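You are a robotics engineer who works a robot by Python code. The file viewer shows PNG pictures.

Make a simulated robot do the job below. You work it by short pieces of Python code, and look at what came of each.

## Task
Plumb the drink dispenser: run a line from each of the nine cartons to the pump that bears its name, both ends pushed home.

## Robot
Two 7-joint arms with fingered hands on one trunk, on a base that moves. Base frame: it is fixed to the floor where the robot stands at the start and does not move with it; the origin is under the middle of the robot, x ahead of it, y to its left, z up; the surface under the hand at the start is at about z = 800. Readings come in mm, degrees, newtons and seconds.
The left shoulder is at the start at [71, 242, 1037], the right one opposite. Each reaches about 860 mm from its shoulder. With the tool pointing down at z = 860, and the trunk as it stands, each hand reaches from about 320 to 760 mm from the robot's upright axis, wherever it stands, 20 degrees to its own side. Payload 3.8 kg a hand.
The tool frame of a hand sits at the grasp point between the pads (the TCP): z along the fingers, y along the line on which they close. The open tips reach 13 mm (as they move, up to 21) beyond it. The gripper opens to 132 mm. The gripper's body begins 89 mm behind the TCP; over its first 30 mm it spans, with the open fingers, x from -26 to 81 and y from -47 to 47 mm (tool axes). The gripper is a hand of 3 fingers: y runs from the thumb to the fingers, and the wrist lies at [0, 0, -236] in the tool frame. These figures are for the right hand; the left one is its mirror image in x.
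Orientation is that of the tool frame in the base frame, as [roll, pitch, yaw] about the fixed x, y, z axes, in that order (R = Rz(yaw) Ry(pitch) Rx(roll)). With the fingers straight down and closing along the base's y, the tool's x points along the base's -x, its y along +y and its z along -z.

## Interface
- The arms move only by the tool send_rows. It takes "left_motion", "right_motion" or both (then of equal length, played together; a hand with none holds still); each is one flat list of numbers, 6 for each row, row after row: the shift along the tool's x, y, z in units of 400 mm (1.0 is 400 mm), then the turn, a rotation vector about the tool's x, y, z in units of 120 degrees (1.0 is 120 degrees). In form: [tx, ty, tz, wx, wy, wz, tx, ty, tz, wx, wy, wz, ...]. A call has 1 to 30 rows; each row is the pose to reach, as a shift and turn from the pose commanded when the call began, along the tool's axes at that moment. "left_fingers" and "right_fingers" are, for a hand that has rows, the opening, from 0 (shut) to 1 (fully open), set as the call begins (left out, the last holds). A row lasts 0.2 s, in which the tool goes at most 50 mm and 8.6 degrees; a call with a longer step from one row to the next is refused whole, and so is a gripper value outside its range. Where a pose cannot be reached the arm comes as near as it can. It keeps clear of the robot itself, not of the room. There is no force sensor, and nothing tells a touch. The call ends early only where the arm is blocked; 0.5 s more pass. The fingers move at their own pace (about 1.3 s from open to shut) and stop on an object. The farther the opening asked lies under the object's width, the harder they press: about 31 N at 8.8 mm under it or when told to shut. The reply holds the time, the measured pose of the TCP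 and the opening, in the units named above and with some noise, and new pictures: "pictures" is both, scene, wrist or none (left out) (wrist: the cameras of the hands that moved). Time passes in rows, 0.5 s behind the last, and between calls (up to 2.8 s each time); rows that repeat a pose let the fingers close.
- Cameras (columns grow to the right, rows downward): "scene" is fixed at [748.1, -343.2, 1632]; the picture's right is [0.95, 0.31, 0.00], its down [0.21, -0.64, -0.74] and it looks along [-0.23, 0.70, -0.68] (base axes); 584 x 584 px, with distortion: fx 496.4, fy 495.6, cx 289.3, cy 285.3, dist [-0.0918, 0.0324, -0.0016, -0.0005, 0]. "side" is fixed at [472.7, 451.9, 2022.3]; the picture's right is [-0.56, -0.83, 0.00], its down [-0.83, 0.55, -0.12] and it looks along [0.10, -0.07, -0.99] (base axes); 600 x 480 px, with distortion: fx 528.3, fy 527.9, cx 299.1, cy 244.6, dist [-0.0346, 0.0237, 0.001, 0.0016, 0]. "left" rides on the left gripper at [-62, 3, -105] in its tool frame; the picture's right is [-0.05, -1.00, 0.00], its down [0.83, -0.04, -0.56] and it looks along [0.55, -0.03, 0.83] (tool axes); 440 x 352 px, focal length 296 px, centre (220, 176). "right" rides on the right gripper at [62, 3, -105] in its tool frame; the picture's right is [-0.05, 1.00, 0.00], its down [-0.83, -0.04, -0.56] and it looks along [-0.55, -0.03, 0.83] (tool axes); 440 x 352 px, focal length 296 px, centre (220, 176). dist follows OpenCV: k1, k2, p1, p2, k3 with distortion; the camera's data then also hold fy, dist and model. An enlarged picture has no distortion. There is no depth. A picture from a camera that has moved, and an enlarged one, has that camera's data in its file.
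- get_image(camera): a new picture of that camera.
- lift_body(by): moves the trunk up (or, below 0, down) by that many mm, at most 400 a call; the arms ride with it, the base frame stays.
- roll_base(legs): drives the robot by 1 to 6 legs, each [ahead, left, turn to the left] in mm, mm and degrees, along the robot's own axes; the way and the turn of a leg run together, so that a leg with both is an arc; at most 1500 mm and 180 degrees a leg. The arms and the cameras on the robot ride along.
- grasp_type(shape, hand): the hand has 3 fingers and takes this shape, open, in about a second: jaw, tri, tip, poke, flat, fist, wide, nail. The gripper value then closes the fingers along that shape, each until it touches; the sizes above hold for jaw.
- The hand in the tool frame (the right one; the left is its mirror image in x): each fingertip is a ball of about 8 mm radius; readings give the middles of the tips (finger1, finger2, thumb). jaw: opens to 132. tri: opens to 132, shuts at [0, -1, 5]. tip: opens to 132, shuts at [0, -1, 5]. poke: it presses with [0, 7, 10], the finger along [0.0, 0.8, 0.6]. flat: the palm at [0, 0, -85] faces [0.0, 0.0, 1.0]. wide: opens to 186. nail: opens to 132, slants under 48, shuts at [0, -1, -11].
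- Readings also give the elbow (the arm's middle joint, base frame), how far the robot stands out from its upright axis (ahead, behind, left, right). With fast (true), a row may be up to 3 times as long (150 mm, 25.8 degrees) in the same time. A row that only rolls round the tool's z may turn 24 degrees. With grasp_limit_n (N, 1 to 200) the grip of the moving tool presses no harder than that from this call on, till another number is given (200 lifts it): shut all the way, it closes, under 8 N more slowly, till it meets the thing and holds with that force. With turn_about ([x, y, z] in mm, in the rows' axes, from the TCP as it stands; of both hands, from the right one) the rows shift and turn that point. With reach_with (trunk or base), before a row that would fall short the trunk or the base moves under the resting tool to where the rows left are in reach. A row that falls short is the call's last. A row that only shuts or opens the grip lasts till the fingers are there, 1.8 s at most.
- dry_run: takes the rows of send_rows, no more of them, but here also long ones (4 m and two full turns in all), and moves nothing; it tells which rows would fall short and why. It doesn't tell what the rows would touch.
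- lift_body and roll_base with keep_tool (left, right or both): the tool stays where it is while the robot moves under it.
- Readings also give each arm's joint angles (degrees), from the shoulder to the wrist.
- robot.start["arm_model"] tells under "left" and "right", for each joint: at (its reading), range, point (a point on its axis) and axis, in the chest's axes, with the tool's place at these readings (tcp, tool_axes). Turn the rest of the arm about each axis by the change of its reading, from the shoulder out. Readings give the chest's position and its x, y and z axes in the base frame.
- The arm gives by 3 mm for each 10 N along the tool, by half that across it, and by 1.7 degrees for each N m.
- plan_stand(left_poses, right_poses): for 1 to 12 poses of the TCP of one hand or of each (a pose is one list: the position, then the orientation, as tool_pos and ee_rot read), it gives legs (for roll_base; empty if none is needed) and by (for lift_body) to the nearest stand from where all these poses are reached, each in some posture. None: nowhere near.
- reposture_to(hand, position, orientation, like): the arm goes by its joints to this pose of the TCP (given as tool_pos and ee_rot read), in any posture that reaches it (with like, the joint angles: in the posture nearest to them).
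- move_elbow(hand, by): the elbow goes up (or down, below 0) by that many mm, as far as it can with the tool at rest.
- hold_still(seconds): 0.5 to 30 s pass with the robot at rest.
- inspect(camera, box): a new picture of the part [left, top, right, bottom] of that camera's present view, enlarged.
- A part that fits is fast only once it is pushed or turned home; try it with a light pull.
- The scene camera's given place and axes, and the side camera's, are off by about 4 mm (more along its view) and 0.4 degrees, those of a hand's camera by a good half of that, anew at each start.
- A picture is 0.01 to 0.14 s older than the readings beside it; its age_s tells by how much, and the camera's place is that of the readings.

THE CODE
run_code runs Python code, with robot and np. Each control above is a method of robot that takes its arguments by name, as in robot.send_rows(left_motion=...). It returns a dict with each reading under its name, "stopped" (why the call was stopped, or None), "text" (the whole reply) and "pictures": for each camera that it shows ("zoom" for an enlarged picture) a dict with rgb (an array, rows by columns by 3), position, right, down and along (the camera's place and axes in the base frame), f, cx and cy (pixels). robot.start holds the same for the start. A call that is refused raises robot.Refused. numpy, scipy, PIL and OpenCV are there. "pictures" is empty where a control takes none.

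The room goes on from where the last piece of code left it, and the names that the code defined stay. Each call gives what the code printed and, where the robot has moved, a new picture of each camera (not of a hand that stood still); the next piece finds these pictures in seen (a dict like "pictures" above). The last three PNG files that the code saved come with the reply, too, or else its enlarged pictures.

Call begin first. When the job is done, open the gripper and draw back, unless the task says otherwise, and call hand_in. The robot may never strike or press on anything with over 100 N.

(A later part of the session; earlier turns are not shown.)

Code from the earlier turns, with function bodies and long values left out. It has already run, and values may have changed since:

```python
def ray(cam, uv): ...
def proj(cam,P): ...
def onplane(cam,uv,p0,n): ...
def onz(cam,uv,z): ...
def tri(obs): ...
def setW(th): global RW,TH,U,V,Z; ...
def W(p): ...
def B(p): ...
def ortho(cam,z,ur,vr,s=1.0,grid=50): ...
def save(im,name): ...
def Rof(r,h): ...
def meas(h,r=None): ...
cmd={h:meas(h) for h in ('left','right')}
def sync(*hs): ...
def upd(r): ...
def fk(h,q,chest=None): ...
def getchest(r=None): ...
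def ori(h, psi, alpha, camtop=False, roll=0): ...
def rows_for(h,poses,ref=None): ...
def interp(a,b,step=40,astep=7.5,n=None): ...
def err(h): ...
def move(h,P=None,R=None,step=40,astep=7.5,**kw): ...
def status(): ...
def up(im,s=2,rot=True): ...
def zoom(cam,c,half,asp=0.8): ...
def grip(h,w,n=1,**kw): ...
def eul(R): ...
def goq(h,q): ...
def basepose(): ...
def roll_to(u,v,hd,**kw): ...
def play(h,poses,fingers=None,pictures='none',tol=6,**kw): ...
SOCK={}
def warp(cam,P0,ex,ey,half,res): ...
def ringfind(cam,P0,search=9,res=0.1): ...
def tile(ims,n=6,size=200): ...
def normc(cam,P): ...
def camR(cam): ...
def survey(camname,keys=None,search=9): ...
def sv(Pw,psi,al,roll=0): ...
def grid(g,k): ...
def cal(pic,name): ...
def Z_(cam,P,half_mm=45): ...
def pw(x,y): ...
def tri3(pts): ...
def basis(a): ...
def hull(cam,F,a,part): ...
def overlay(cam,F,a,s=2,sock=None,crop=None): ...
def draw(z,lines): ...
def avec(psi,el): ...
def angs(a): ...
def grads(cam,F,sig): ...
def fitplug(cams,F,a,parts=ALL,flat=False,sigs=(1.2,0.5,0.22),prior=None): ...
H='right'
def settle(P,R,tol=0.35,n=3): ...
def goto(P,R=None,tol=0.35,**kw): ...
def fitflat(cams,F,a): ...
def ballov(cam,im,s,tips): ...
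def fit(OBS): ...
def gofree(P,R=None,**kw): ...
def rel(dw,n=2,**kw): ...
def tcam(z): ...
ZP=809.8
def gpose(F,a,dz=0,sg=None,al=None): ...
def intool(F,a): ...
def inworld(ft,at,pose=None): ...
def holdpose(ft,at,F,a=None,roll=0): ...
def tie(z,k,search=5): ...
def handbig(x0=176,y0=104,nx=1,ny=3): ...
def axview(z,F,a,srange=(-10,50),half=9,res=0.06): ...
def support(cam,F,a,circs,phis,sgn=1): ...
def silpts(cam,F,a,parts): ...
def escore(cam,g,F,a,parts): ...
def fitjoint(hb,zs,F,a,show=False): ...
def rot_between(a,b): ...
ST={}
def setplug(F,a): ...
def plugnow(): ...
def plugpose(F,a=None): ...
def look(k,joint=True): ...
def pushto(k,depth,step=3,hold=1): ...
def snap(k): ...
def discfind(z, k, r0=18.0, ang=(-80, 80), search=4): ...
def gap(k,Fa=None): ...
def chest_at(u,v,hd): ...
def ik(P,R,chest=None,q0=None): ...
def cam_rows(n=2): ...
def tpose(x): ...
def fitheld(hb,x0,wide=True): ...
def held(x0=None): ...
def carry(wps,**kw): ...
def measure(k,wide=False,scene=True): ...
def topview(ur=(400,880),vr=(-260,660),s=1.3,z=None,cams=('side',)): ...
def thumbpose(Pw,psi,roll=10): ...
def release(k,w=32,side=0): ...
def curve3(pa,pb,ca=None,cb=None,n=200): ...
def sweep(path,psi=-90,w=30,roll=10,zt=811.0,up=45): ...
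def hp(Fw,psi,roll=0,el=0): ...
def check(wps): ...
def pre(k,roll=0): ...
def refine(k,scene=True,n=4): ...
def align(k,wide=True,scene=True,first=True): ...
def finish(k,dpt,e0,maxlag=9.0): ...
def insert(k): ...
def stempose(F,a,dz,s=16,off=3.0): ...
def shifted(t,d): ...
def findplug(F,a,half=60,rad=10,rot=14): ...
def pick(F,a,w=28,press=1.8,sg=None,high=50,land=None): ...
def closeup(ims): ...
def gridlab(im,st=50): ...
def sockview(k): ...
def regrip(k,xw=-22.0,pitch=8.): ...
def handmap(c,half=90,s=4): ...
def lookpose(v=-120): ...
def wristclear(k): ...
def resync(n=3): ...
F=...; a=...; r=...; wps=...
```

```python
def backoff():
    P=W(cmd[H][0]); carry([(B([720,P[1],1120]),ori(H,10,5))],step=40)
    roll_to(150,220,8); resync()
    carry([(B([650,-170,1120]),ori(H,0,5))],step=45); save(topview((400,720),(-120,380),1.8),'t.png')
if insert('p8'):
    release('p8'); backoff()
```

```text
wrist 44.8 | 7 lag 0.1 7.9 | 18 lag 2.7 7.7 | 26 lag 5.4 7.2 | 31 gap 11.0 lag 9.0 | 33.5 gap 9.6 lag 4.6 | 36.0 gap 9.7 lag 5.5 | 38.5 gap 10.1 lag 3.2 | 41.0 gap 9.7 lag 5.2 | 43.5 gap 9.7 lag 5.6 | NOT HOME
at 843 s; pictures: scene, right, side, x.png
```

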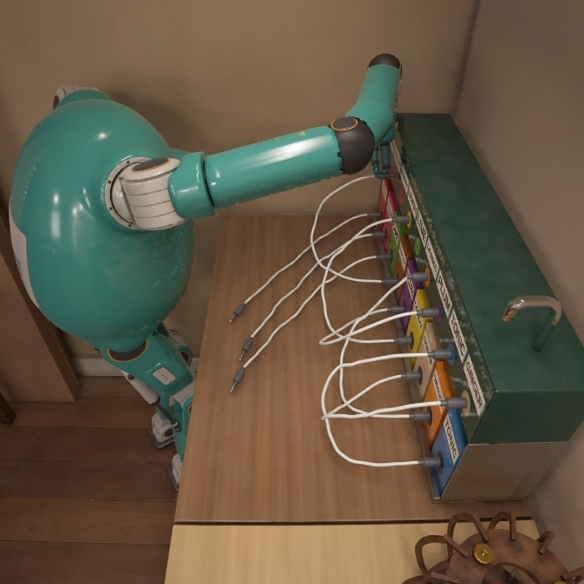

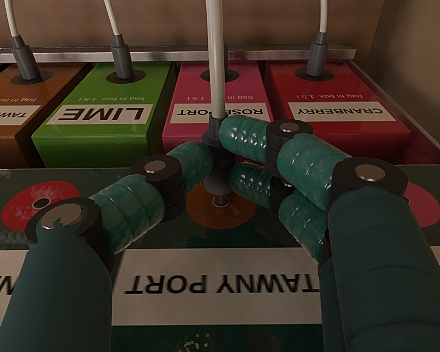

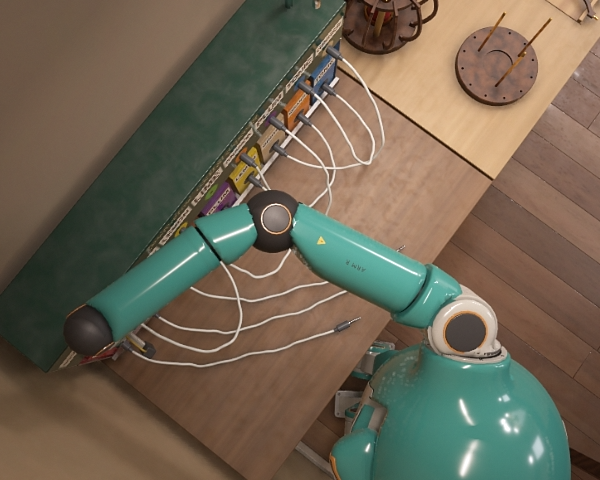

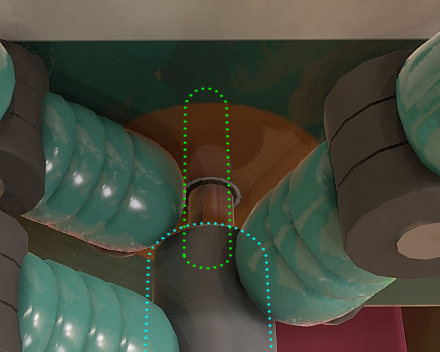

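```python
status()
g,F_,img=sockview('p8')
print(g,F_)
import inspect as _i
```

```text
t 842.5 base [117.1, 388.5, 49.9] chest [112.0, 379.0, 1174.5] trunk [-471.0, 11.0] out [626.0, 280.0, 377.0, 419.0]
left W [-28.32 543.05 327.6 ] rot [-177.9, 2.8, 22.4] w 10.5 q [-8.2, 5.2, 5.8, 15.5, -81.0, 4.0, -43.0] elbowW [ 40.49 527.   858.3 ] err (array([-1.14,  0.39,  0.6 ]), np.float64(0.22360677504512688))
right W [ 827.39  477.54 1043.8 ] rot [-179.9, 5.7, -158.6] w 6.1 q [102.4, 48.2, -74.6, 70.3, 93.6, -93.2, -17.5] elbowW [ 700.38  196.11 1248.9 ] err (array([2.07, 0.2 , 3.75]), np.float64(0.5091592987549107))
9.600000000000016 [ 648.72  726.23 1033.56]
at 843 s; pictures: 1459_zoom.png
```

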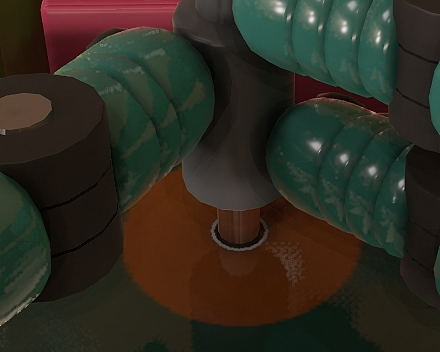

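```python
gp=regrip('p8')
g,F_,z=sockview('p8')
print(g, err(H))
save(overlay(z,SOCK['p8']-U*g,U,1),'x.png')
```

```text
regrip 10.6 gap 7.3 in tool [-23.44  -2.34   6.96] [-0.99 -0.05  0.14]
wrist 56.68207318734925
7.300000000000024 (array([ 1.11, -0.41, -0.48]), np.float64(0.10067317133193891))
at 848 s; pictures: scene, right, side, x.png
```

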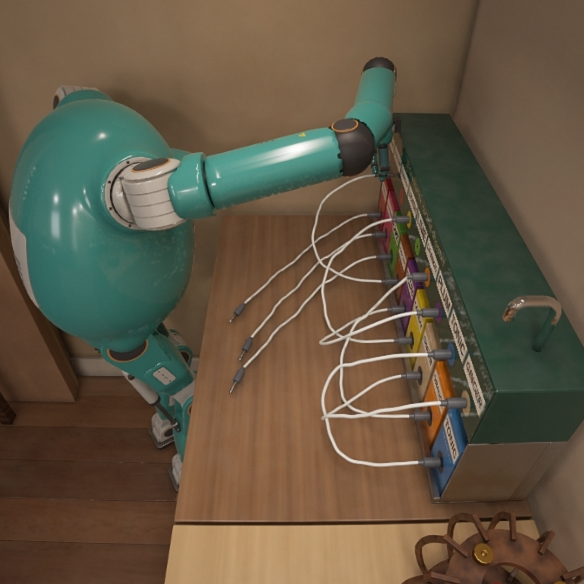

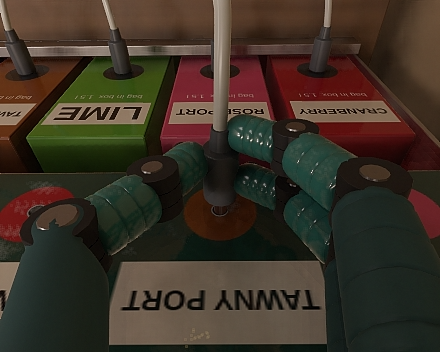

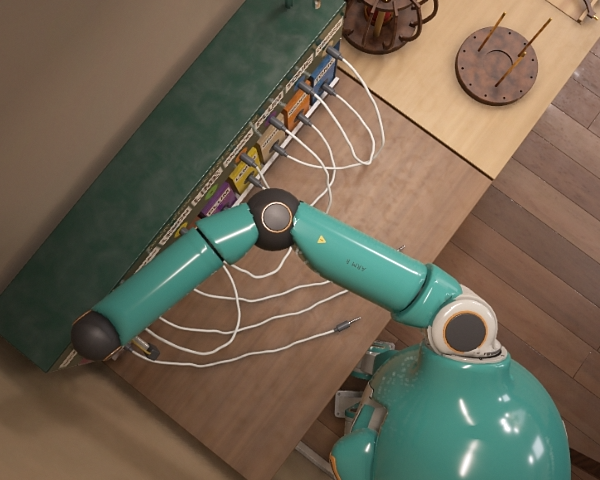

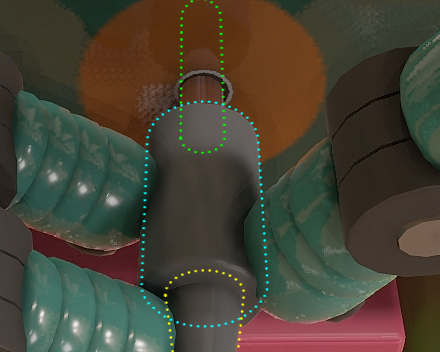

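```python
ok=finish('p8',30-gp+4,err(H)[0][0])
print(ok)
if ok: release('p8')
```

```text
26.7 gap 7.6 lag 3.7 | 29.2 gap 8.0 lag 7.2 | 31.7 gap 6.4 lag 6.0 | 34.2 gap 3.8 lag 6.3 | 36.7 gap 0.6 lag 5.6 | 38.0 gap -0.2 lag 6.0 | 39.3 gap -1.2 lag 6.0 | 40.6 gap -1.3 lag 7.2 | pull: gap -1.4 | True
open 32.8
at 859 s; pictures: scene, right, side, r.png
```

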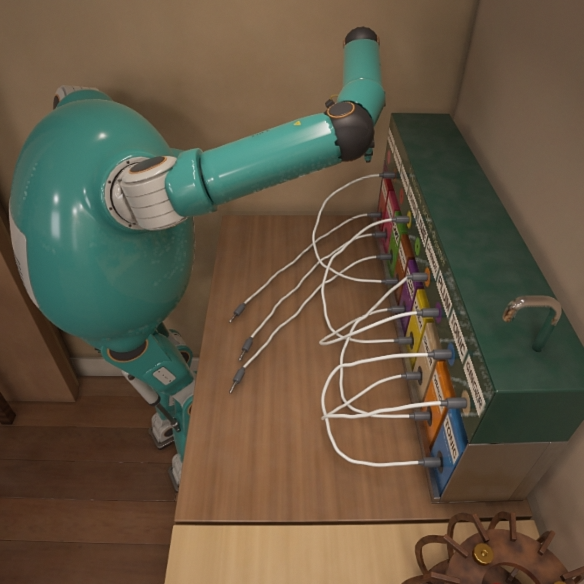

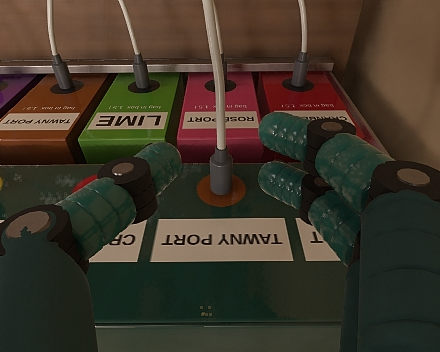

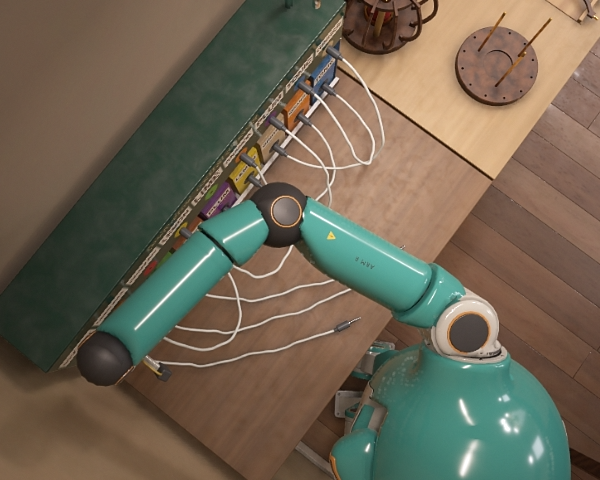

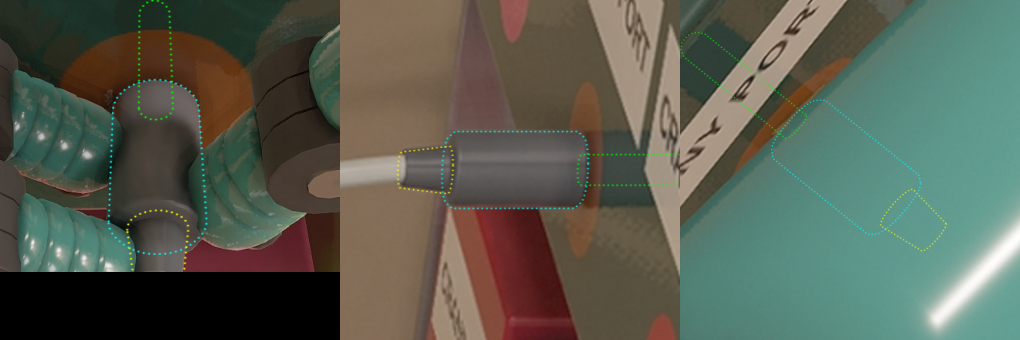

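```python
backoff()
```

```text
roll None [150.53 217.68   7.7 ] [533.0, 280.0, 377.0, 422.0]
at 866 s; pictures: scene, right, left, side, t.png
```

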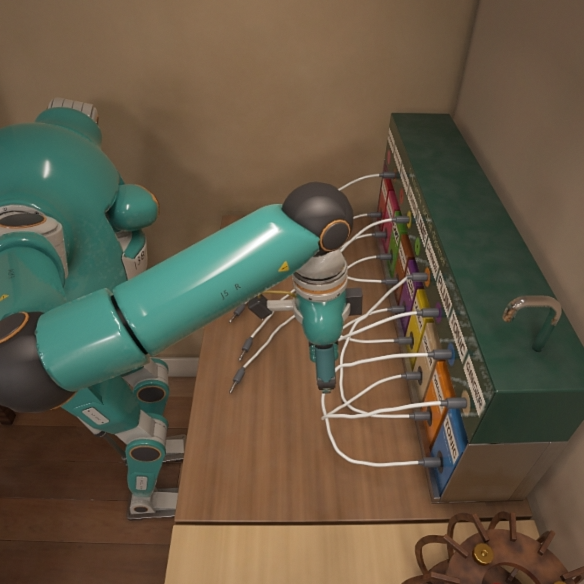

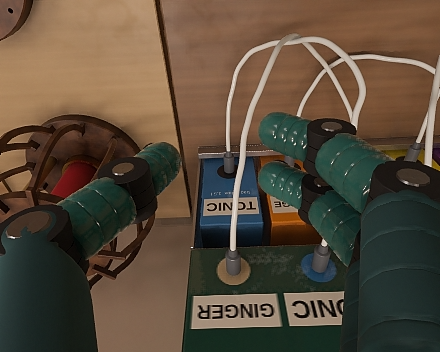

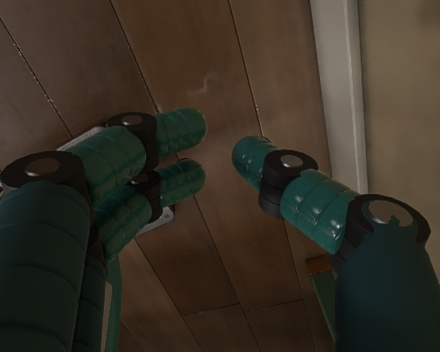

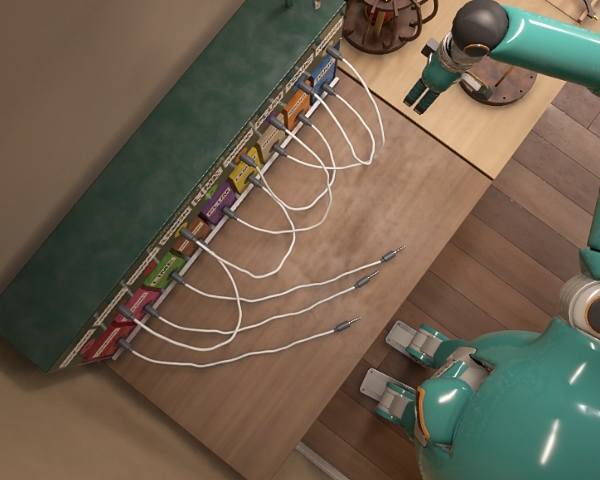

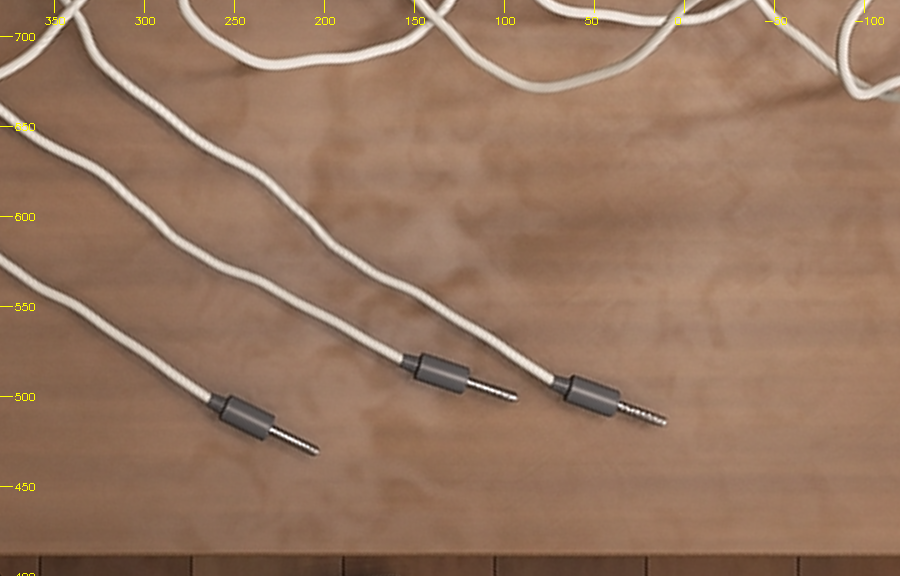

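```python
F7=B([495.6,36.1,ZP]); a7=avec(-109.5,0)
wps=[(B([560,-40,1080]),ori(H,-55,5)),gpose(F7,a7,150),gpose(F7,a7,50),gpose(F7,a7,0),gpose(F7,a7,80),(B([570,150,1000]),ori(H,-60,5)),(B([650,230,1070]),ori(H,-10,5))]
check(wps)
```

```text
   ik [ 98.  91. -68. 122. 107. -96.  27.] 0.0 352 [ 387. -273. 1284.]
   ik [ 92.  72. -76. 134.  94. -88. 109.] 0.0 297 [ 468. -214. 1238.]
   ik [ 81.  67. -83. 131.  78. -81. 111.] 0.0 310 [ 479. -206. 1180.]
   ik [ 76.  63. -87. 128.  70. -78. 111.] 0.0 327 [ 482. -200. 1150.]
   ik [ 84.  69. -81. 133.  82. -83. 111.] 0.0 303 [ 477. -209. 1198.]
   ik [ 98.  55. -72. 114.  96. -93.  58.] 0.0 388 [ 518. -128. 1236.]
   ik [106.  42. -69.  87.  96. -97.  -4.] 0.0 491 [ 534.  -46. 1260.]
at 866 s; pictures: none, as the robot has not moved
```

```python
r=carry(wps[:2],step=40)
print(r['bad'], r['right_joint angles'])
if not r['bad']:
    got=pick(F7,a7); print(got)
```

```text
False [93.6, 72.5, -77.3, 133.7, 94.7, -87.3, 108.7]
found [495.97  41.41 809.8 ] -109.7 1.77
offs [0.3 0.4 0.7] down [502.8   59.55 814.6 ] [-1.16 -1.68  1.25]
in tool [-18.98   0.09   6.59] [-1.    0.    0.09]
shut 10.9 | lifted 10.1 [[12.2, 10.5, 5.3], [-11.5, 12.2, 4.8], [-0.5, -12.2, 2.8]]
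held [-19.76  -1.81   7.64  -2.46   4.85] 1.32
True
at 878 s; pictures: scene, right, side, p.png
```

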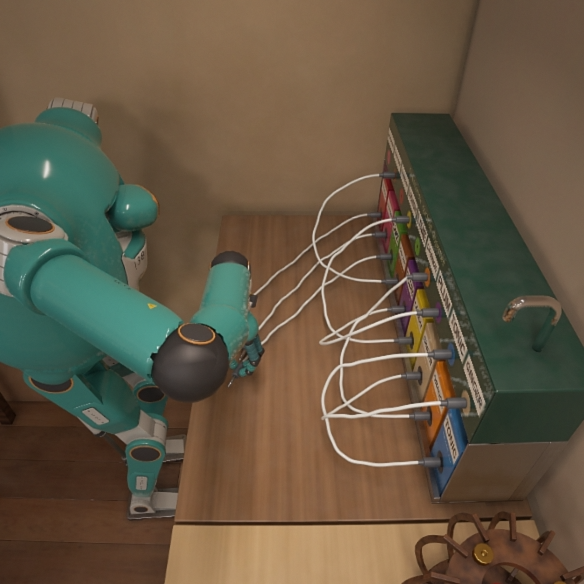

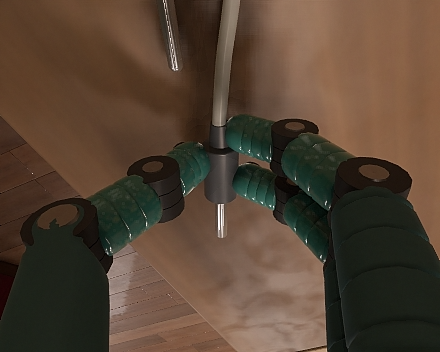

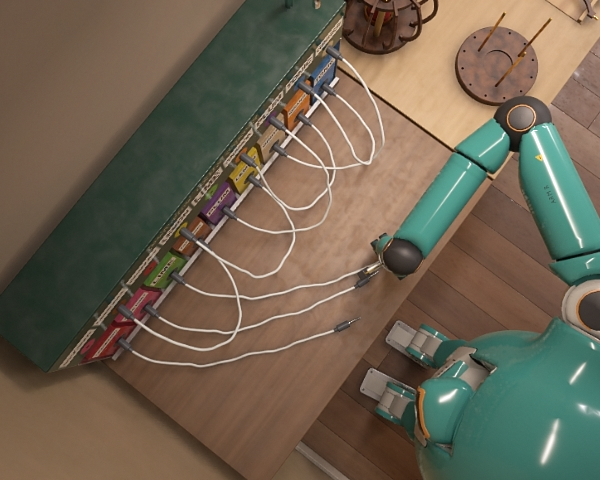

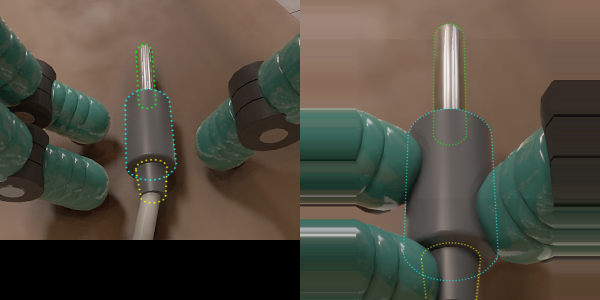

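```python
wps=[hp([520,80,880],-105),hp([580,150,990],-70),hp([660,200,1075],-20)]
check(wps)
r=carry(wps,step=30); print(r['bad'],r['right_width'])
if not r['bad']:
    roll_to(250,262,18,keep_tool='right'); resync()
    hb,F,a=held(ST['x'])
    check([hp([760,200,1060],-5),pre('p5'),plugpose(SOCK['p5']+U*8)])
```

```text
ik [ 87.  60. -83. 123.  85. -82. 102.] 0.0 347 [ 504. -169. 1190.]
   ik [100.  51. -75. 110.  96. -92.  65.] 0.0 403 [ 526. -106. 1239.]
   ik [106.  46. -69.  91.  98. -98.   4.] 0.0 477 [ 529.  -66. 1268.]
False 10.0
roll None [248.66 261.34  18.3 ] [401.0, 280.0, 377.0, 510.0]
held [-21.89  -1.99   8.13  -2.35   3.62] 1.54
   ik [ 99.  69. -67. 108. 101. -96.  -8.] 0.0 415 [ 644.  -81. 1262.]
   ik [ 96.  66. -69.  97.  97. -94. -21.] 0.0 454 [ 652.  -71. 1246.]
   ik [ 97.  61. -70.  83.  95. -94. -31.] 0.0 504 [ 662.  -45. 1242.]
at 887 s; pictures: scene, right, left, side, 1529_zoom.png, 1530_zoom.png, 1531_zoom.png
```

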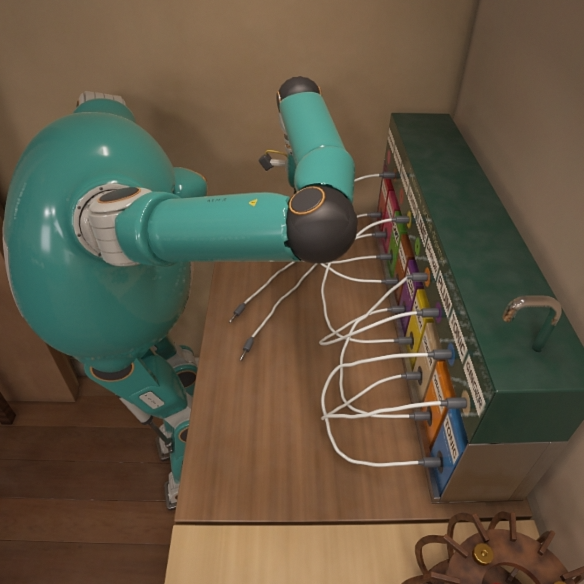

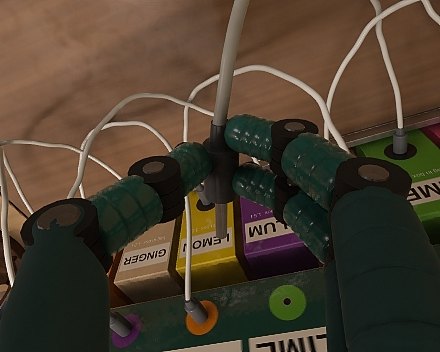

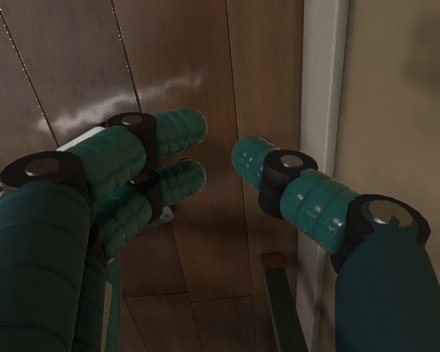

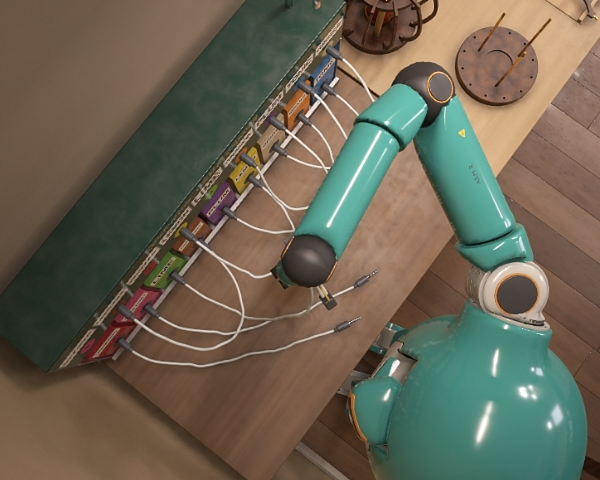

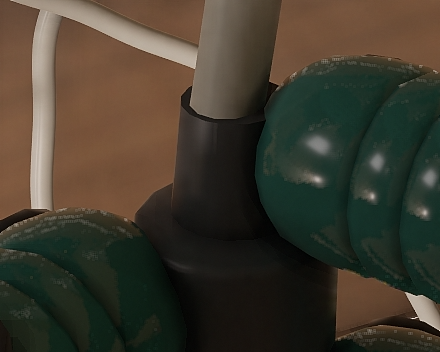

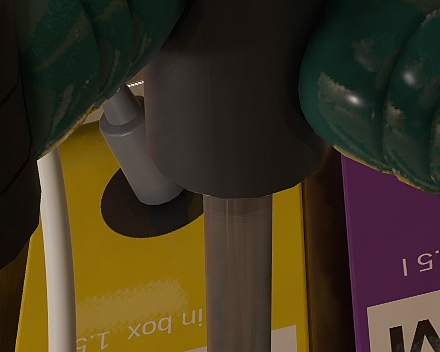

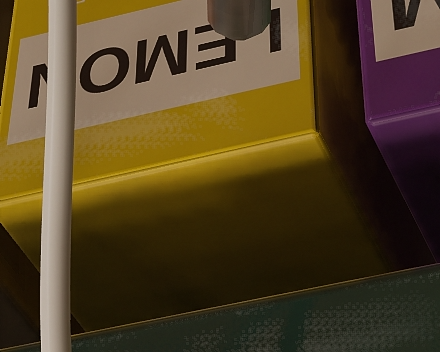

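```python
r=carry([hp([760,200,1060],-5),pre('p5')],step=25); print(r['bad'],r['right_width'])
if not r['bad']:
    ok=align('p5'); print(ok)
```

```text
False 10.0
tie 20 [-0.63 -0.59 -0.82] 7 [ 0.12 -0.03  0.01] | tip [-18.15   0.3    0.8 ] angs [-0.01  0.12] score [1.49 1.72] slide -2.0 x [-19.65  -1.29   6.71  -2.21   3.48]
tie 19 [-0.44 -1.6  -0.53] 5 [-0.02  0.04  0.05] | tip [-4.18 -0.62 -0.17] angs [-0.   -0.11] score [1.44 1.57] slide 0.5 x [-20.37  -0.15   7.51  -2.21   3.7 ]
True
at 891 s; pictures: scene, right, side, a.png
```

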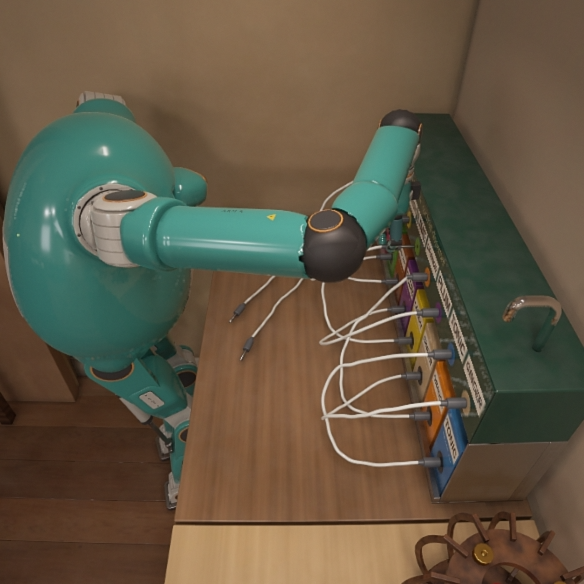

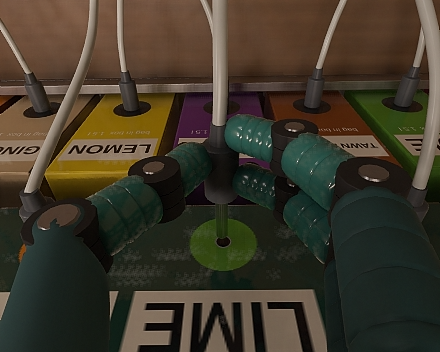

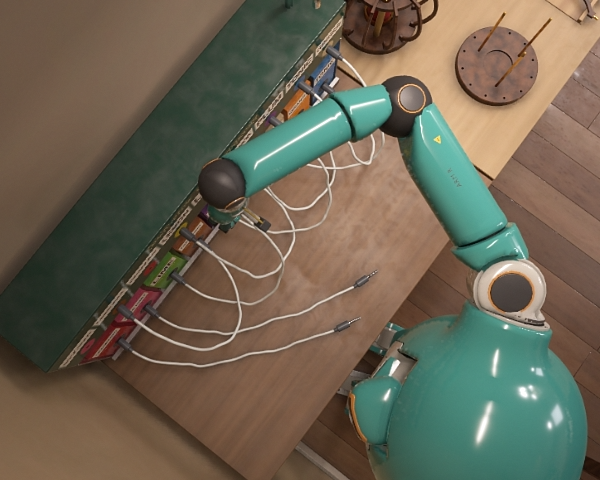

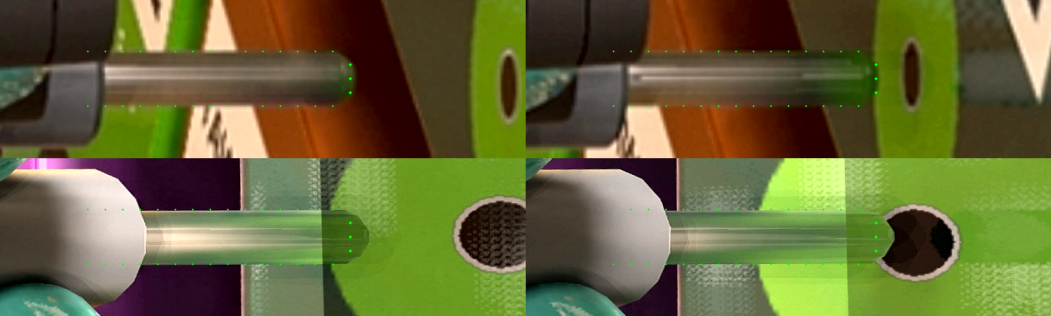

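```python
ok=insert('p5'); print(ok)
if ok: release('p5')
```

```text
wrist 36.0 | 7 lag -0.7 10.0 | 18 lag 1.2 10.0 | 26 lag 5.5 10.0 | 31 gap 3.9 lag 5.7 | 33.5 gap 0.5 lag 3.8 | 34.8 gap -0.5 lag 3.7 | 36.1 gap -0.8 lag 4.5 | pull: gap -0.7 | True
open 32.9
at 901 s; pictures: scene, right, side, r.png
```

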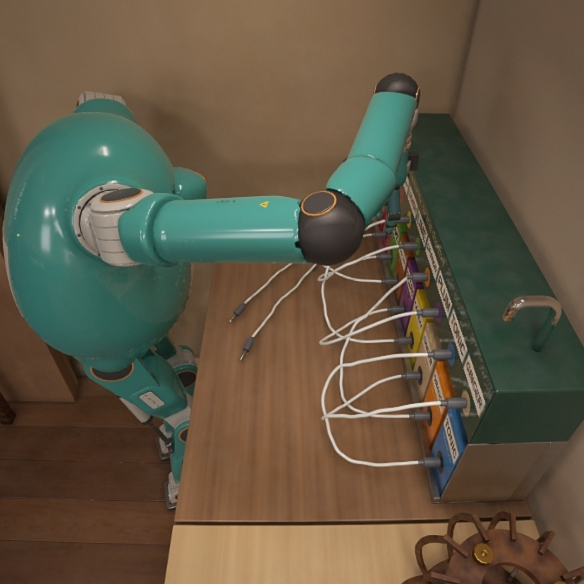

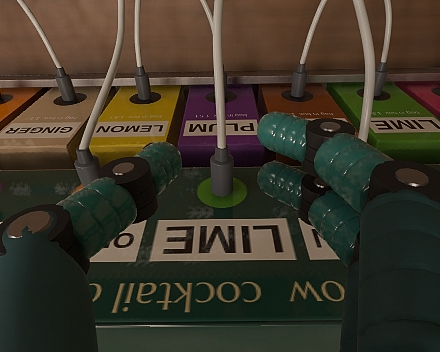

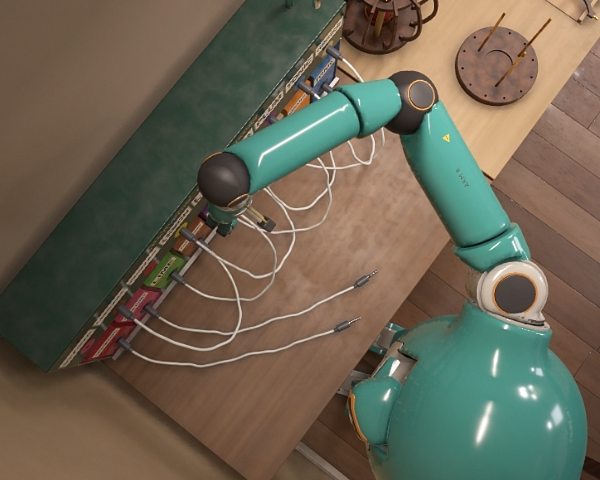

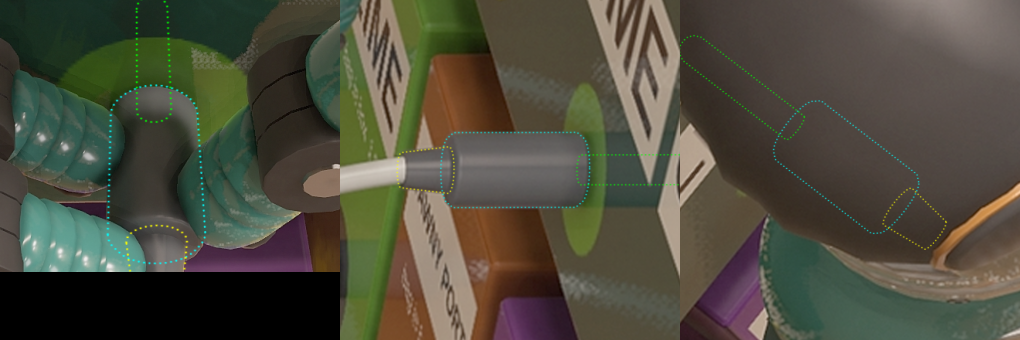

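```python
backoff()
F8=B([508.3,124,ZP]); a8=avec(-107.6,0)
wps=[(B([560,-10,1080]),ori(H,-55,5)),gpose(F8,a8,150),gpose(F8,a8,50),gpose(F8,a8,0)]
check(wps)
```

```text
roll None [150.07 219.42   8.4 ] [463.0, 280.0, 377.0, 516.0]
   ik [ 96.  87. -64. 122. 106. -98.  32.] 0.0 353 [ 410. -256. 1276.]
   ik [ 94.  56. -74. 124.  94. -92. 115.] 0.0 343 [ 518. -130. 1219.]
   ik [ 85.  51. -82. 122.  80. -85. 115.] 0.0 355 [ 521. -124. 1161.]
   ik [ 80.  49. -86. 118.  73. -82. 115.] 0.0 370 [ 519. -119. 1131.]
at 908 s; pictures: scene, right, left, side, t.png
```

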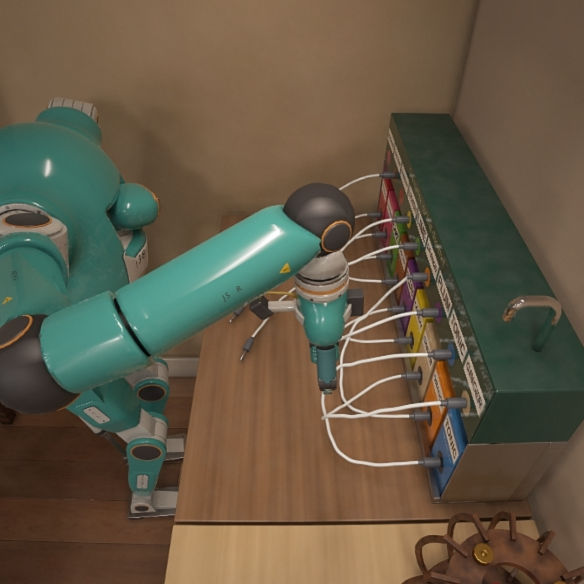

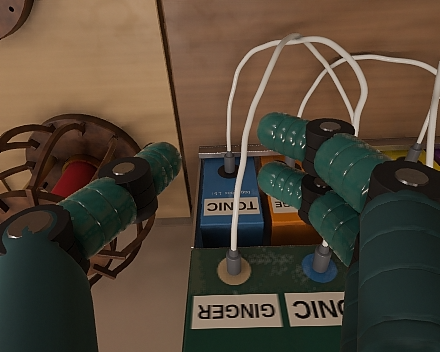

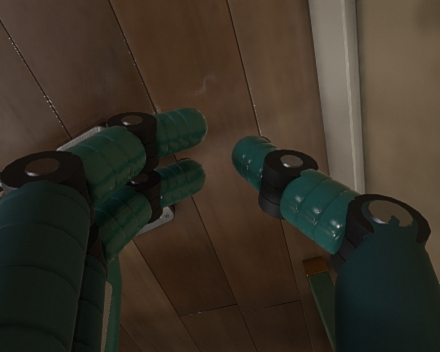

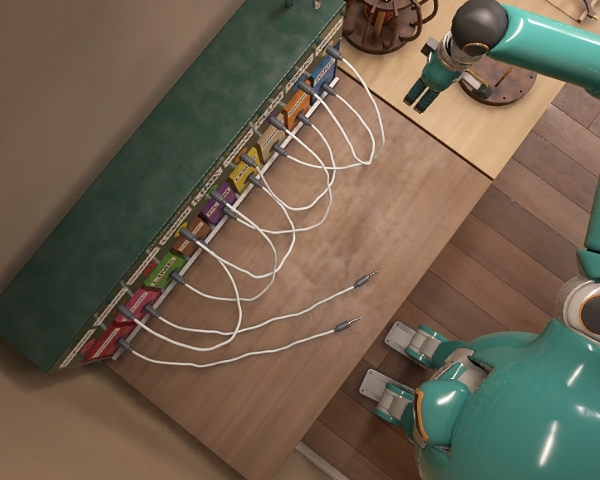

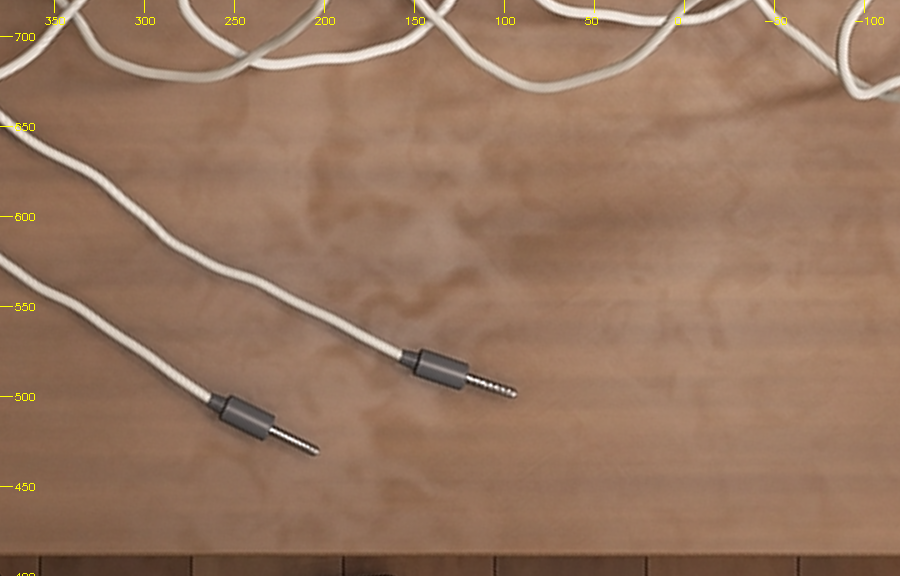

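```python
F8=B([510.5,124,ZP]); a8=avec(-109,0)
wps=[(B([560,-10,1080]),ori(H,-55,5)),gpose(F8,a8,150)]
r=carry(wps,step=40)
print(r['bad'], r['right_joint angles'])
if not r['bad']:
    got=pick(F8,a8); print(got)
```

```text
False [95.7, 55.7, -75.8, 123.4, 94.6, -90.6, 115.6]
found [511.4  125.36 809.8 ] -108.4 1.55
offs [-0.6 -0.1  0.3] down [517.89 146.55 815.8 ] [0.35 0.62 1.85]
in tool [-20.62   0.06   7.95] [-1.   -0.01  0.09]
shut 10.8 | lifted 10.0 [[12.0, 10.2, 4.9], [-11.4, 11.5, 4.3], [-0.6, -12.1, 3.2]]
held [-21.75  -1.59   7.61  -4.35   5.24] 1.36
True
at 921 s; pictures: scene, right, side, p.png
```

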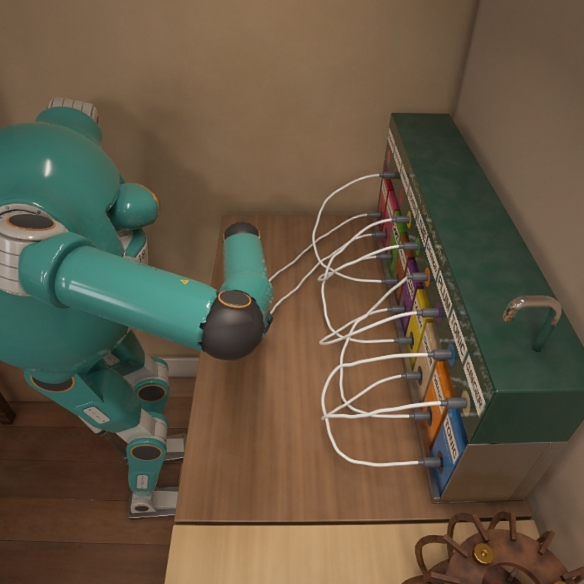

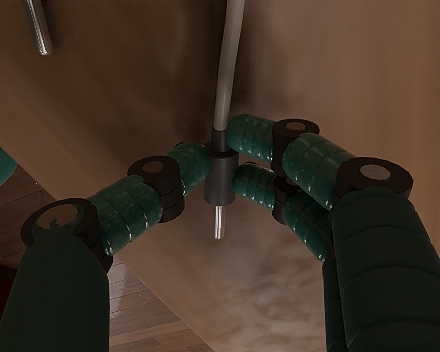

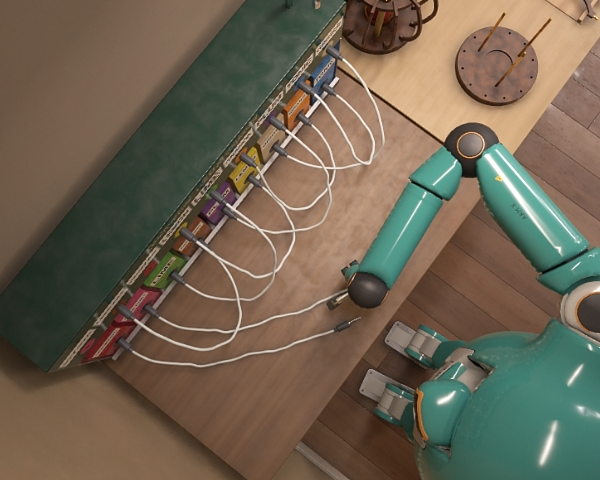

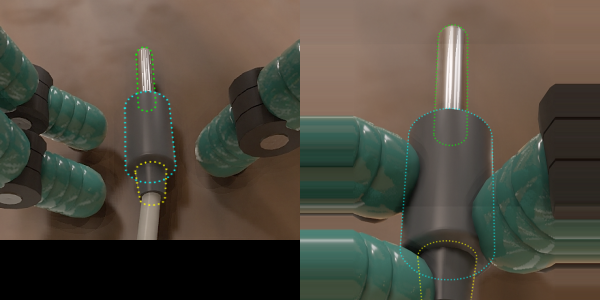

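```python
wps=[hp([535,170,880],-105),hp([590,235,1000],-70),hp([645,290,1100],-10)]
check(wps)
r=carry(wps,step=30); print(r['bad'],r['right_width'])
if not r['bad']:
    roll_to(212,368,44,keep_tool='right'); resync()
    hb,F,a=held(ST['x']); status()
    check([hp([650,430,1110],5),hp([700,555,1085],5),pre('p9'),plugpose(SOCK['p9']+U*8)])
```

```text
ik [ 89.  45. -80. 111.  86. -86. 104.] 0.0 400 [ 534.  -82. 1171.]
   ik [102.  37. -73.  97.  95. -96.  65.] 0.0 457 [ 540.  -22. 1231.]
   ik [ 110.   33.  -66.   81.   97. -102.   -4.] 0.0 511 [ 532.   13. 1274.]
False 9.9
roll None [215.4  367.97  43.7 ] [296.0, 280.0, 377.0, 617.0]
held [-21.8   -1.38   7.1   -4.33   4.71] 1.66
t 932.6 base [84.6, 418.0, 62.6] chest [78.6, 410.5, 1174.8] trunk [-470.0, 11.0] out [296.0, 280.0, 377.0, 616.0]
left W [-91.61 522.76 327.6 ] rot [-177.9, 3.0, 35.0] w 10.5 q [-8.3, 5.3, 5.0, 15.7, -81.3, 3.8, -41.9] elbowW [-22.26 522.16 861.3 ] err (array([-0.03,  0.22, -0.1 ]), np.float64(0.0))
right W [ 624.01  289.16 1110.4 ] rot [179.9, 5.1, -167.2] w 9.9 q [93.4, 116.3, -53.0, 140.8, 121.4, -96.0, 10.6] elbowW [ 604.64   -4.81 1303.2 ] err (array([-0.32, -0.31,  0.3 ]), np.float64(0.0))
   ik [ 101.   84.  -58.  127.  113. -101.   13.] 0.0 332 [ 701.  148. 1289.]
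   ik [ 102.   63.  -66.  102.  101. -100.    6.] 0.0 438 [ 713.  262. 1269.]
   ik [ 97.  61. -71.  81.  93. -95.  -9.] 0.0 511 [ 717.  273. 1241.]
   ik [ 97.  58. -72.  67.  92. -94. -21.] 0.0 551 [ 715.  289. 1238.]
at 933 s; pictures: scene, right, left, side, 1600_zoom.png, 1601_zoom.png, 1602_zoom.png
```

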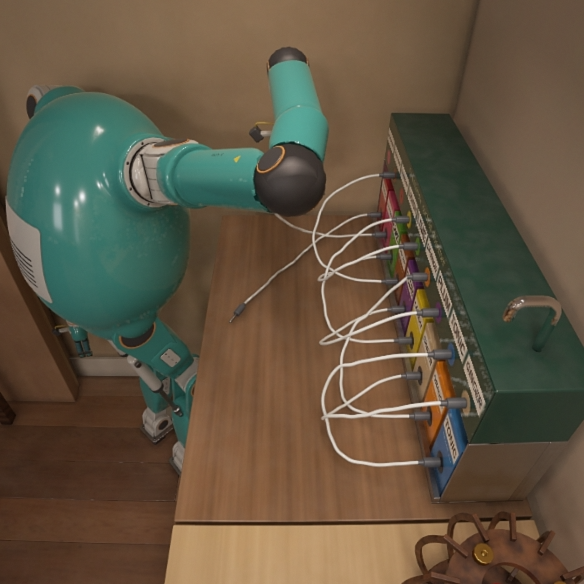

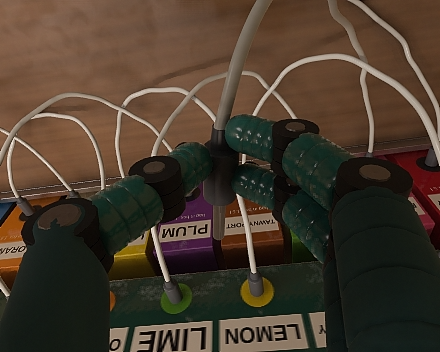

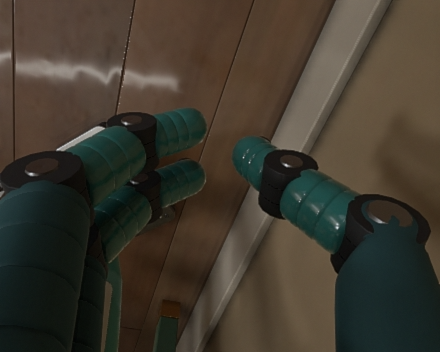

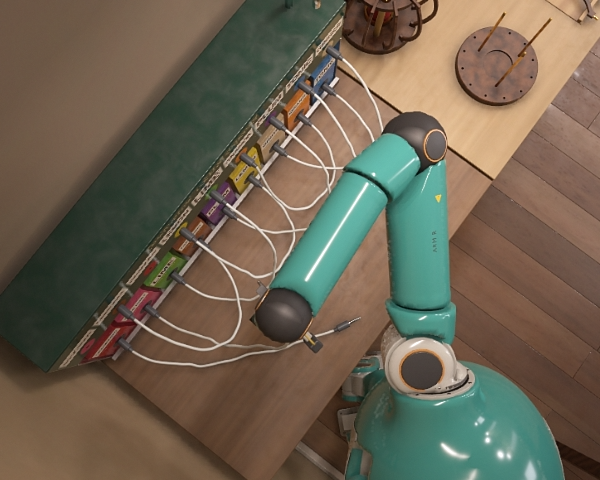

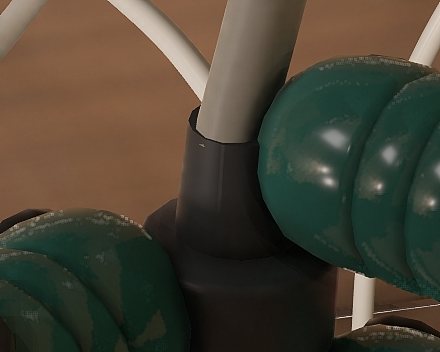

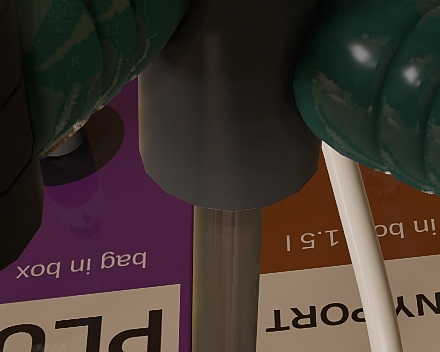

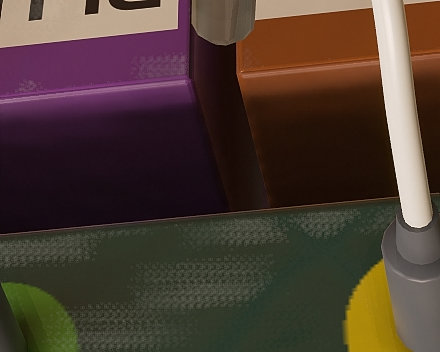

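```python
r=carry([hp([650,430,1110],5),hp([700,555,1085],5),hp([760,564,1045],0),pre('p9')],step=28); print(r['bad'],r['right_width'])
if not r['bad']:
    ok=align('p9'); print(ok)
```

```text
False 9.9
tie 15 [-0.95 -2.13 -1.42] 1 [ 0.06 -0.04 -0.04] | tip [-16.59  -2.56  -2.74] angs [0.06 0.87] score [1.55 1.75] slide 0.0 x [-22.24  -1.85   6.75  -4.14   3.83]
tie 15 [-0.48 -1.8  -0.6 ] 1 [0.03 0.01 0.04] | tip [-4.51  0.79  0.  ] angs [-0.02 -0.01] score [1.59 1.83] slide 1.0 x [-22.54  -1.81   7.79  -4.22   4.21]
True
at 938 s; pictures: scene, right, side, a.png
```

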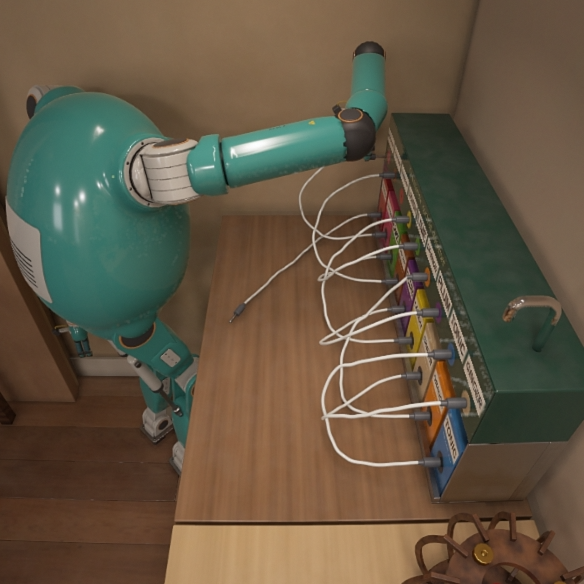

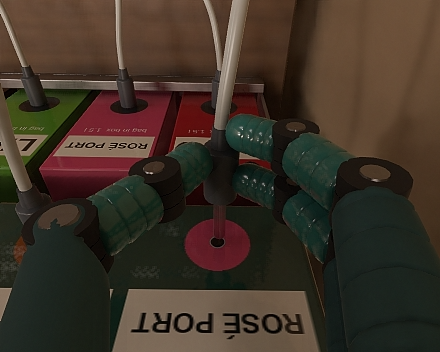

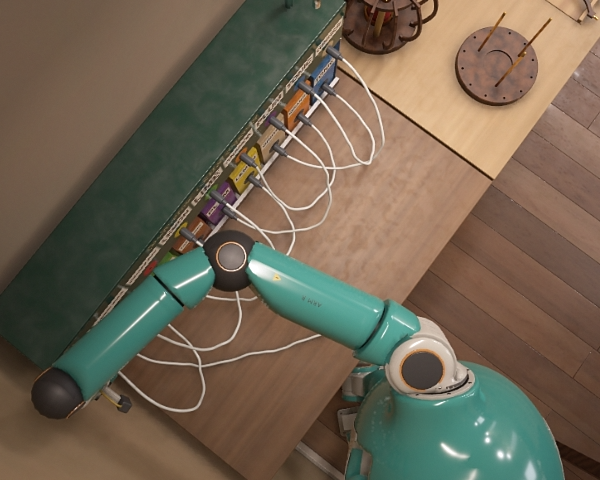

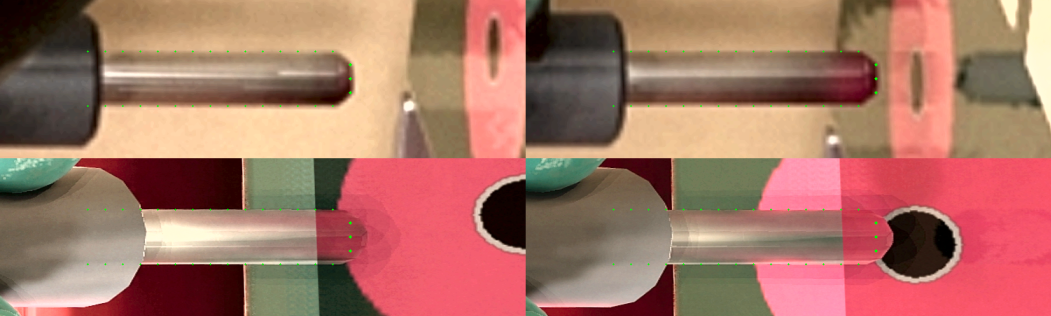

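```python
ok=insert('p9'); print(ok)
if ok: release('p9')
```

```text
wrist 40.5 | 7 lag -0.7 5.9 | ABORT
False
at 940 s; pictures: scene, right, side, x.png
```

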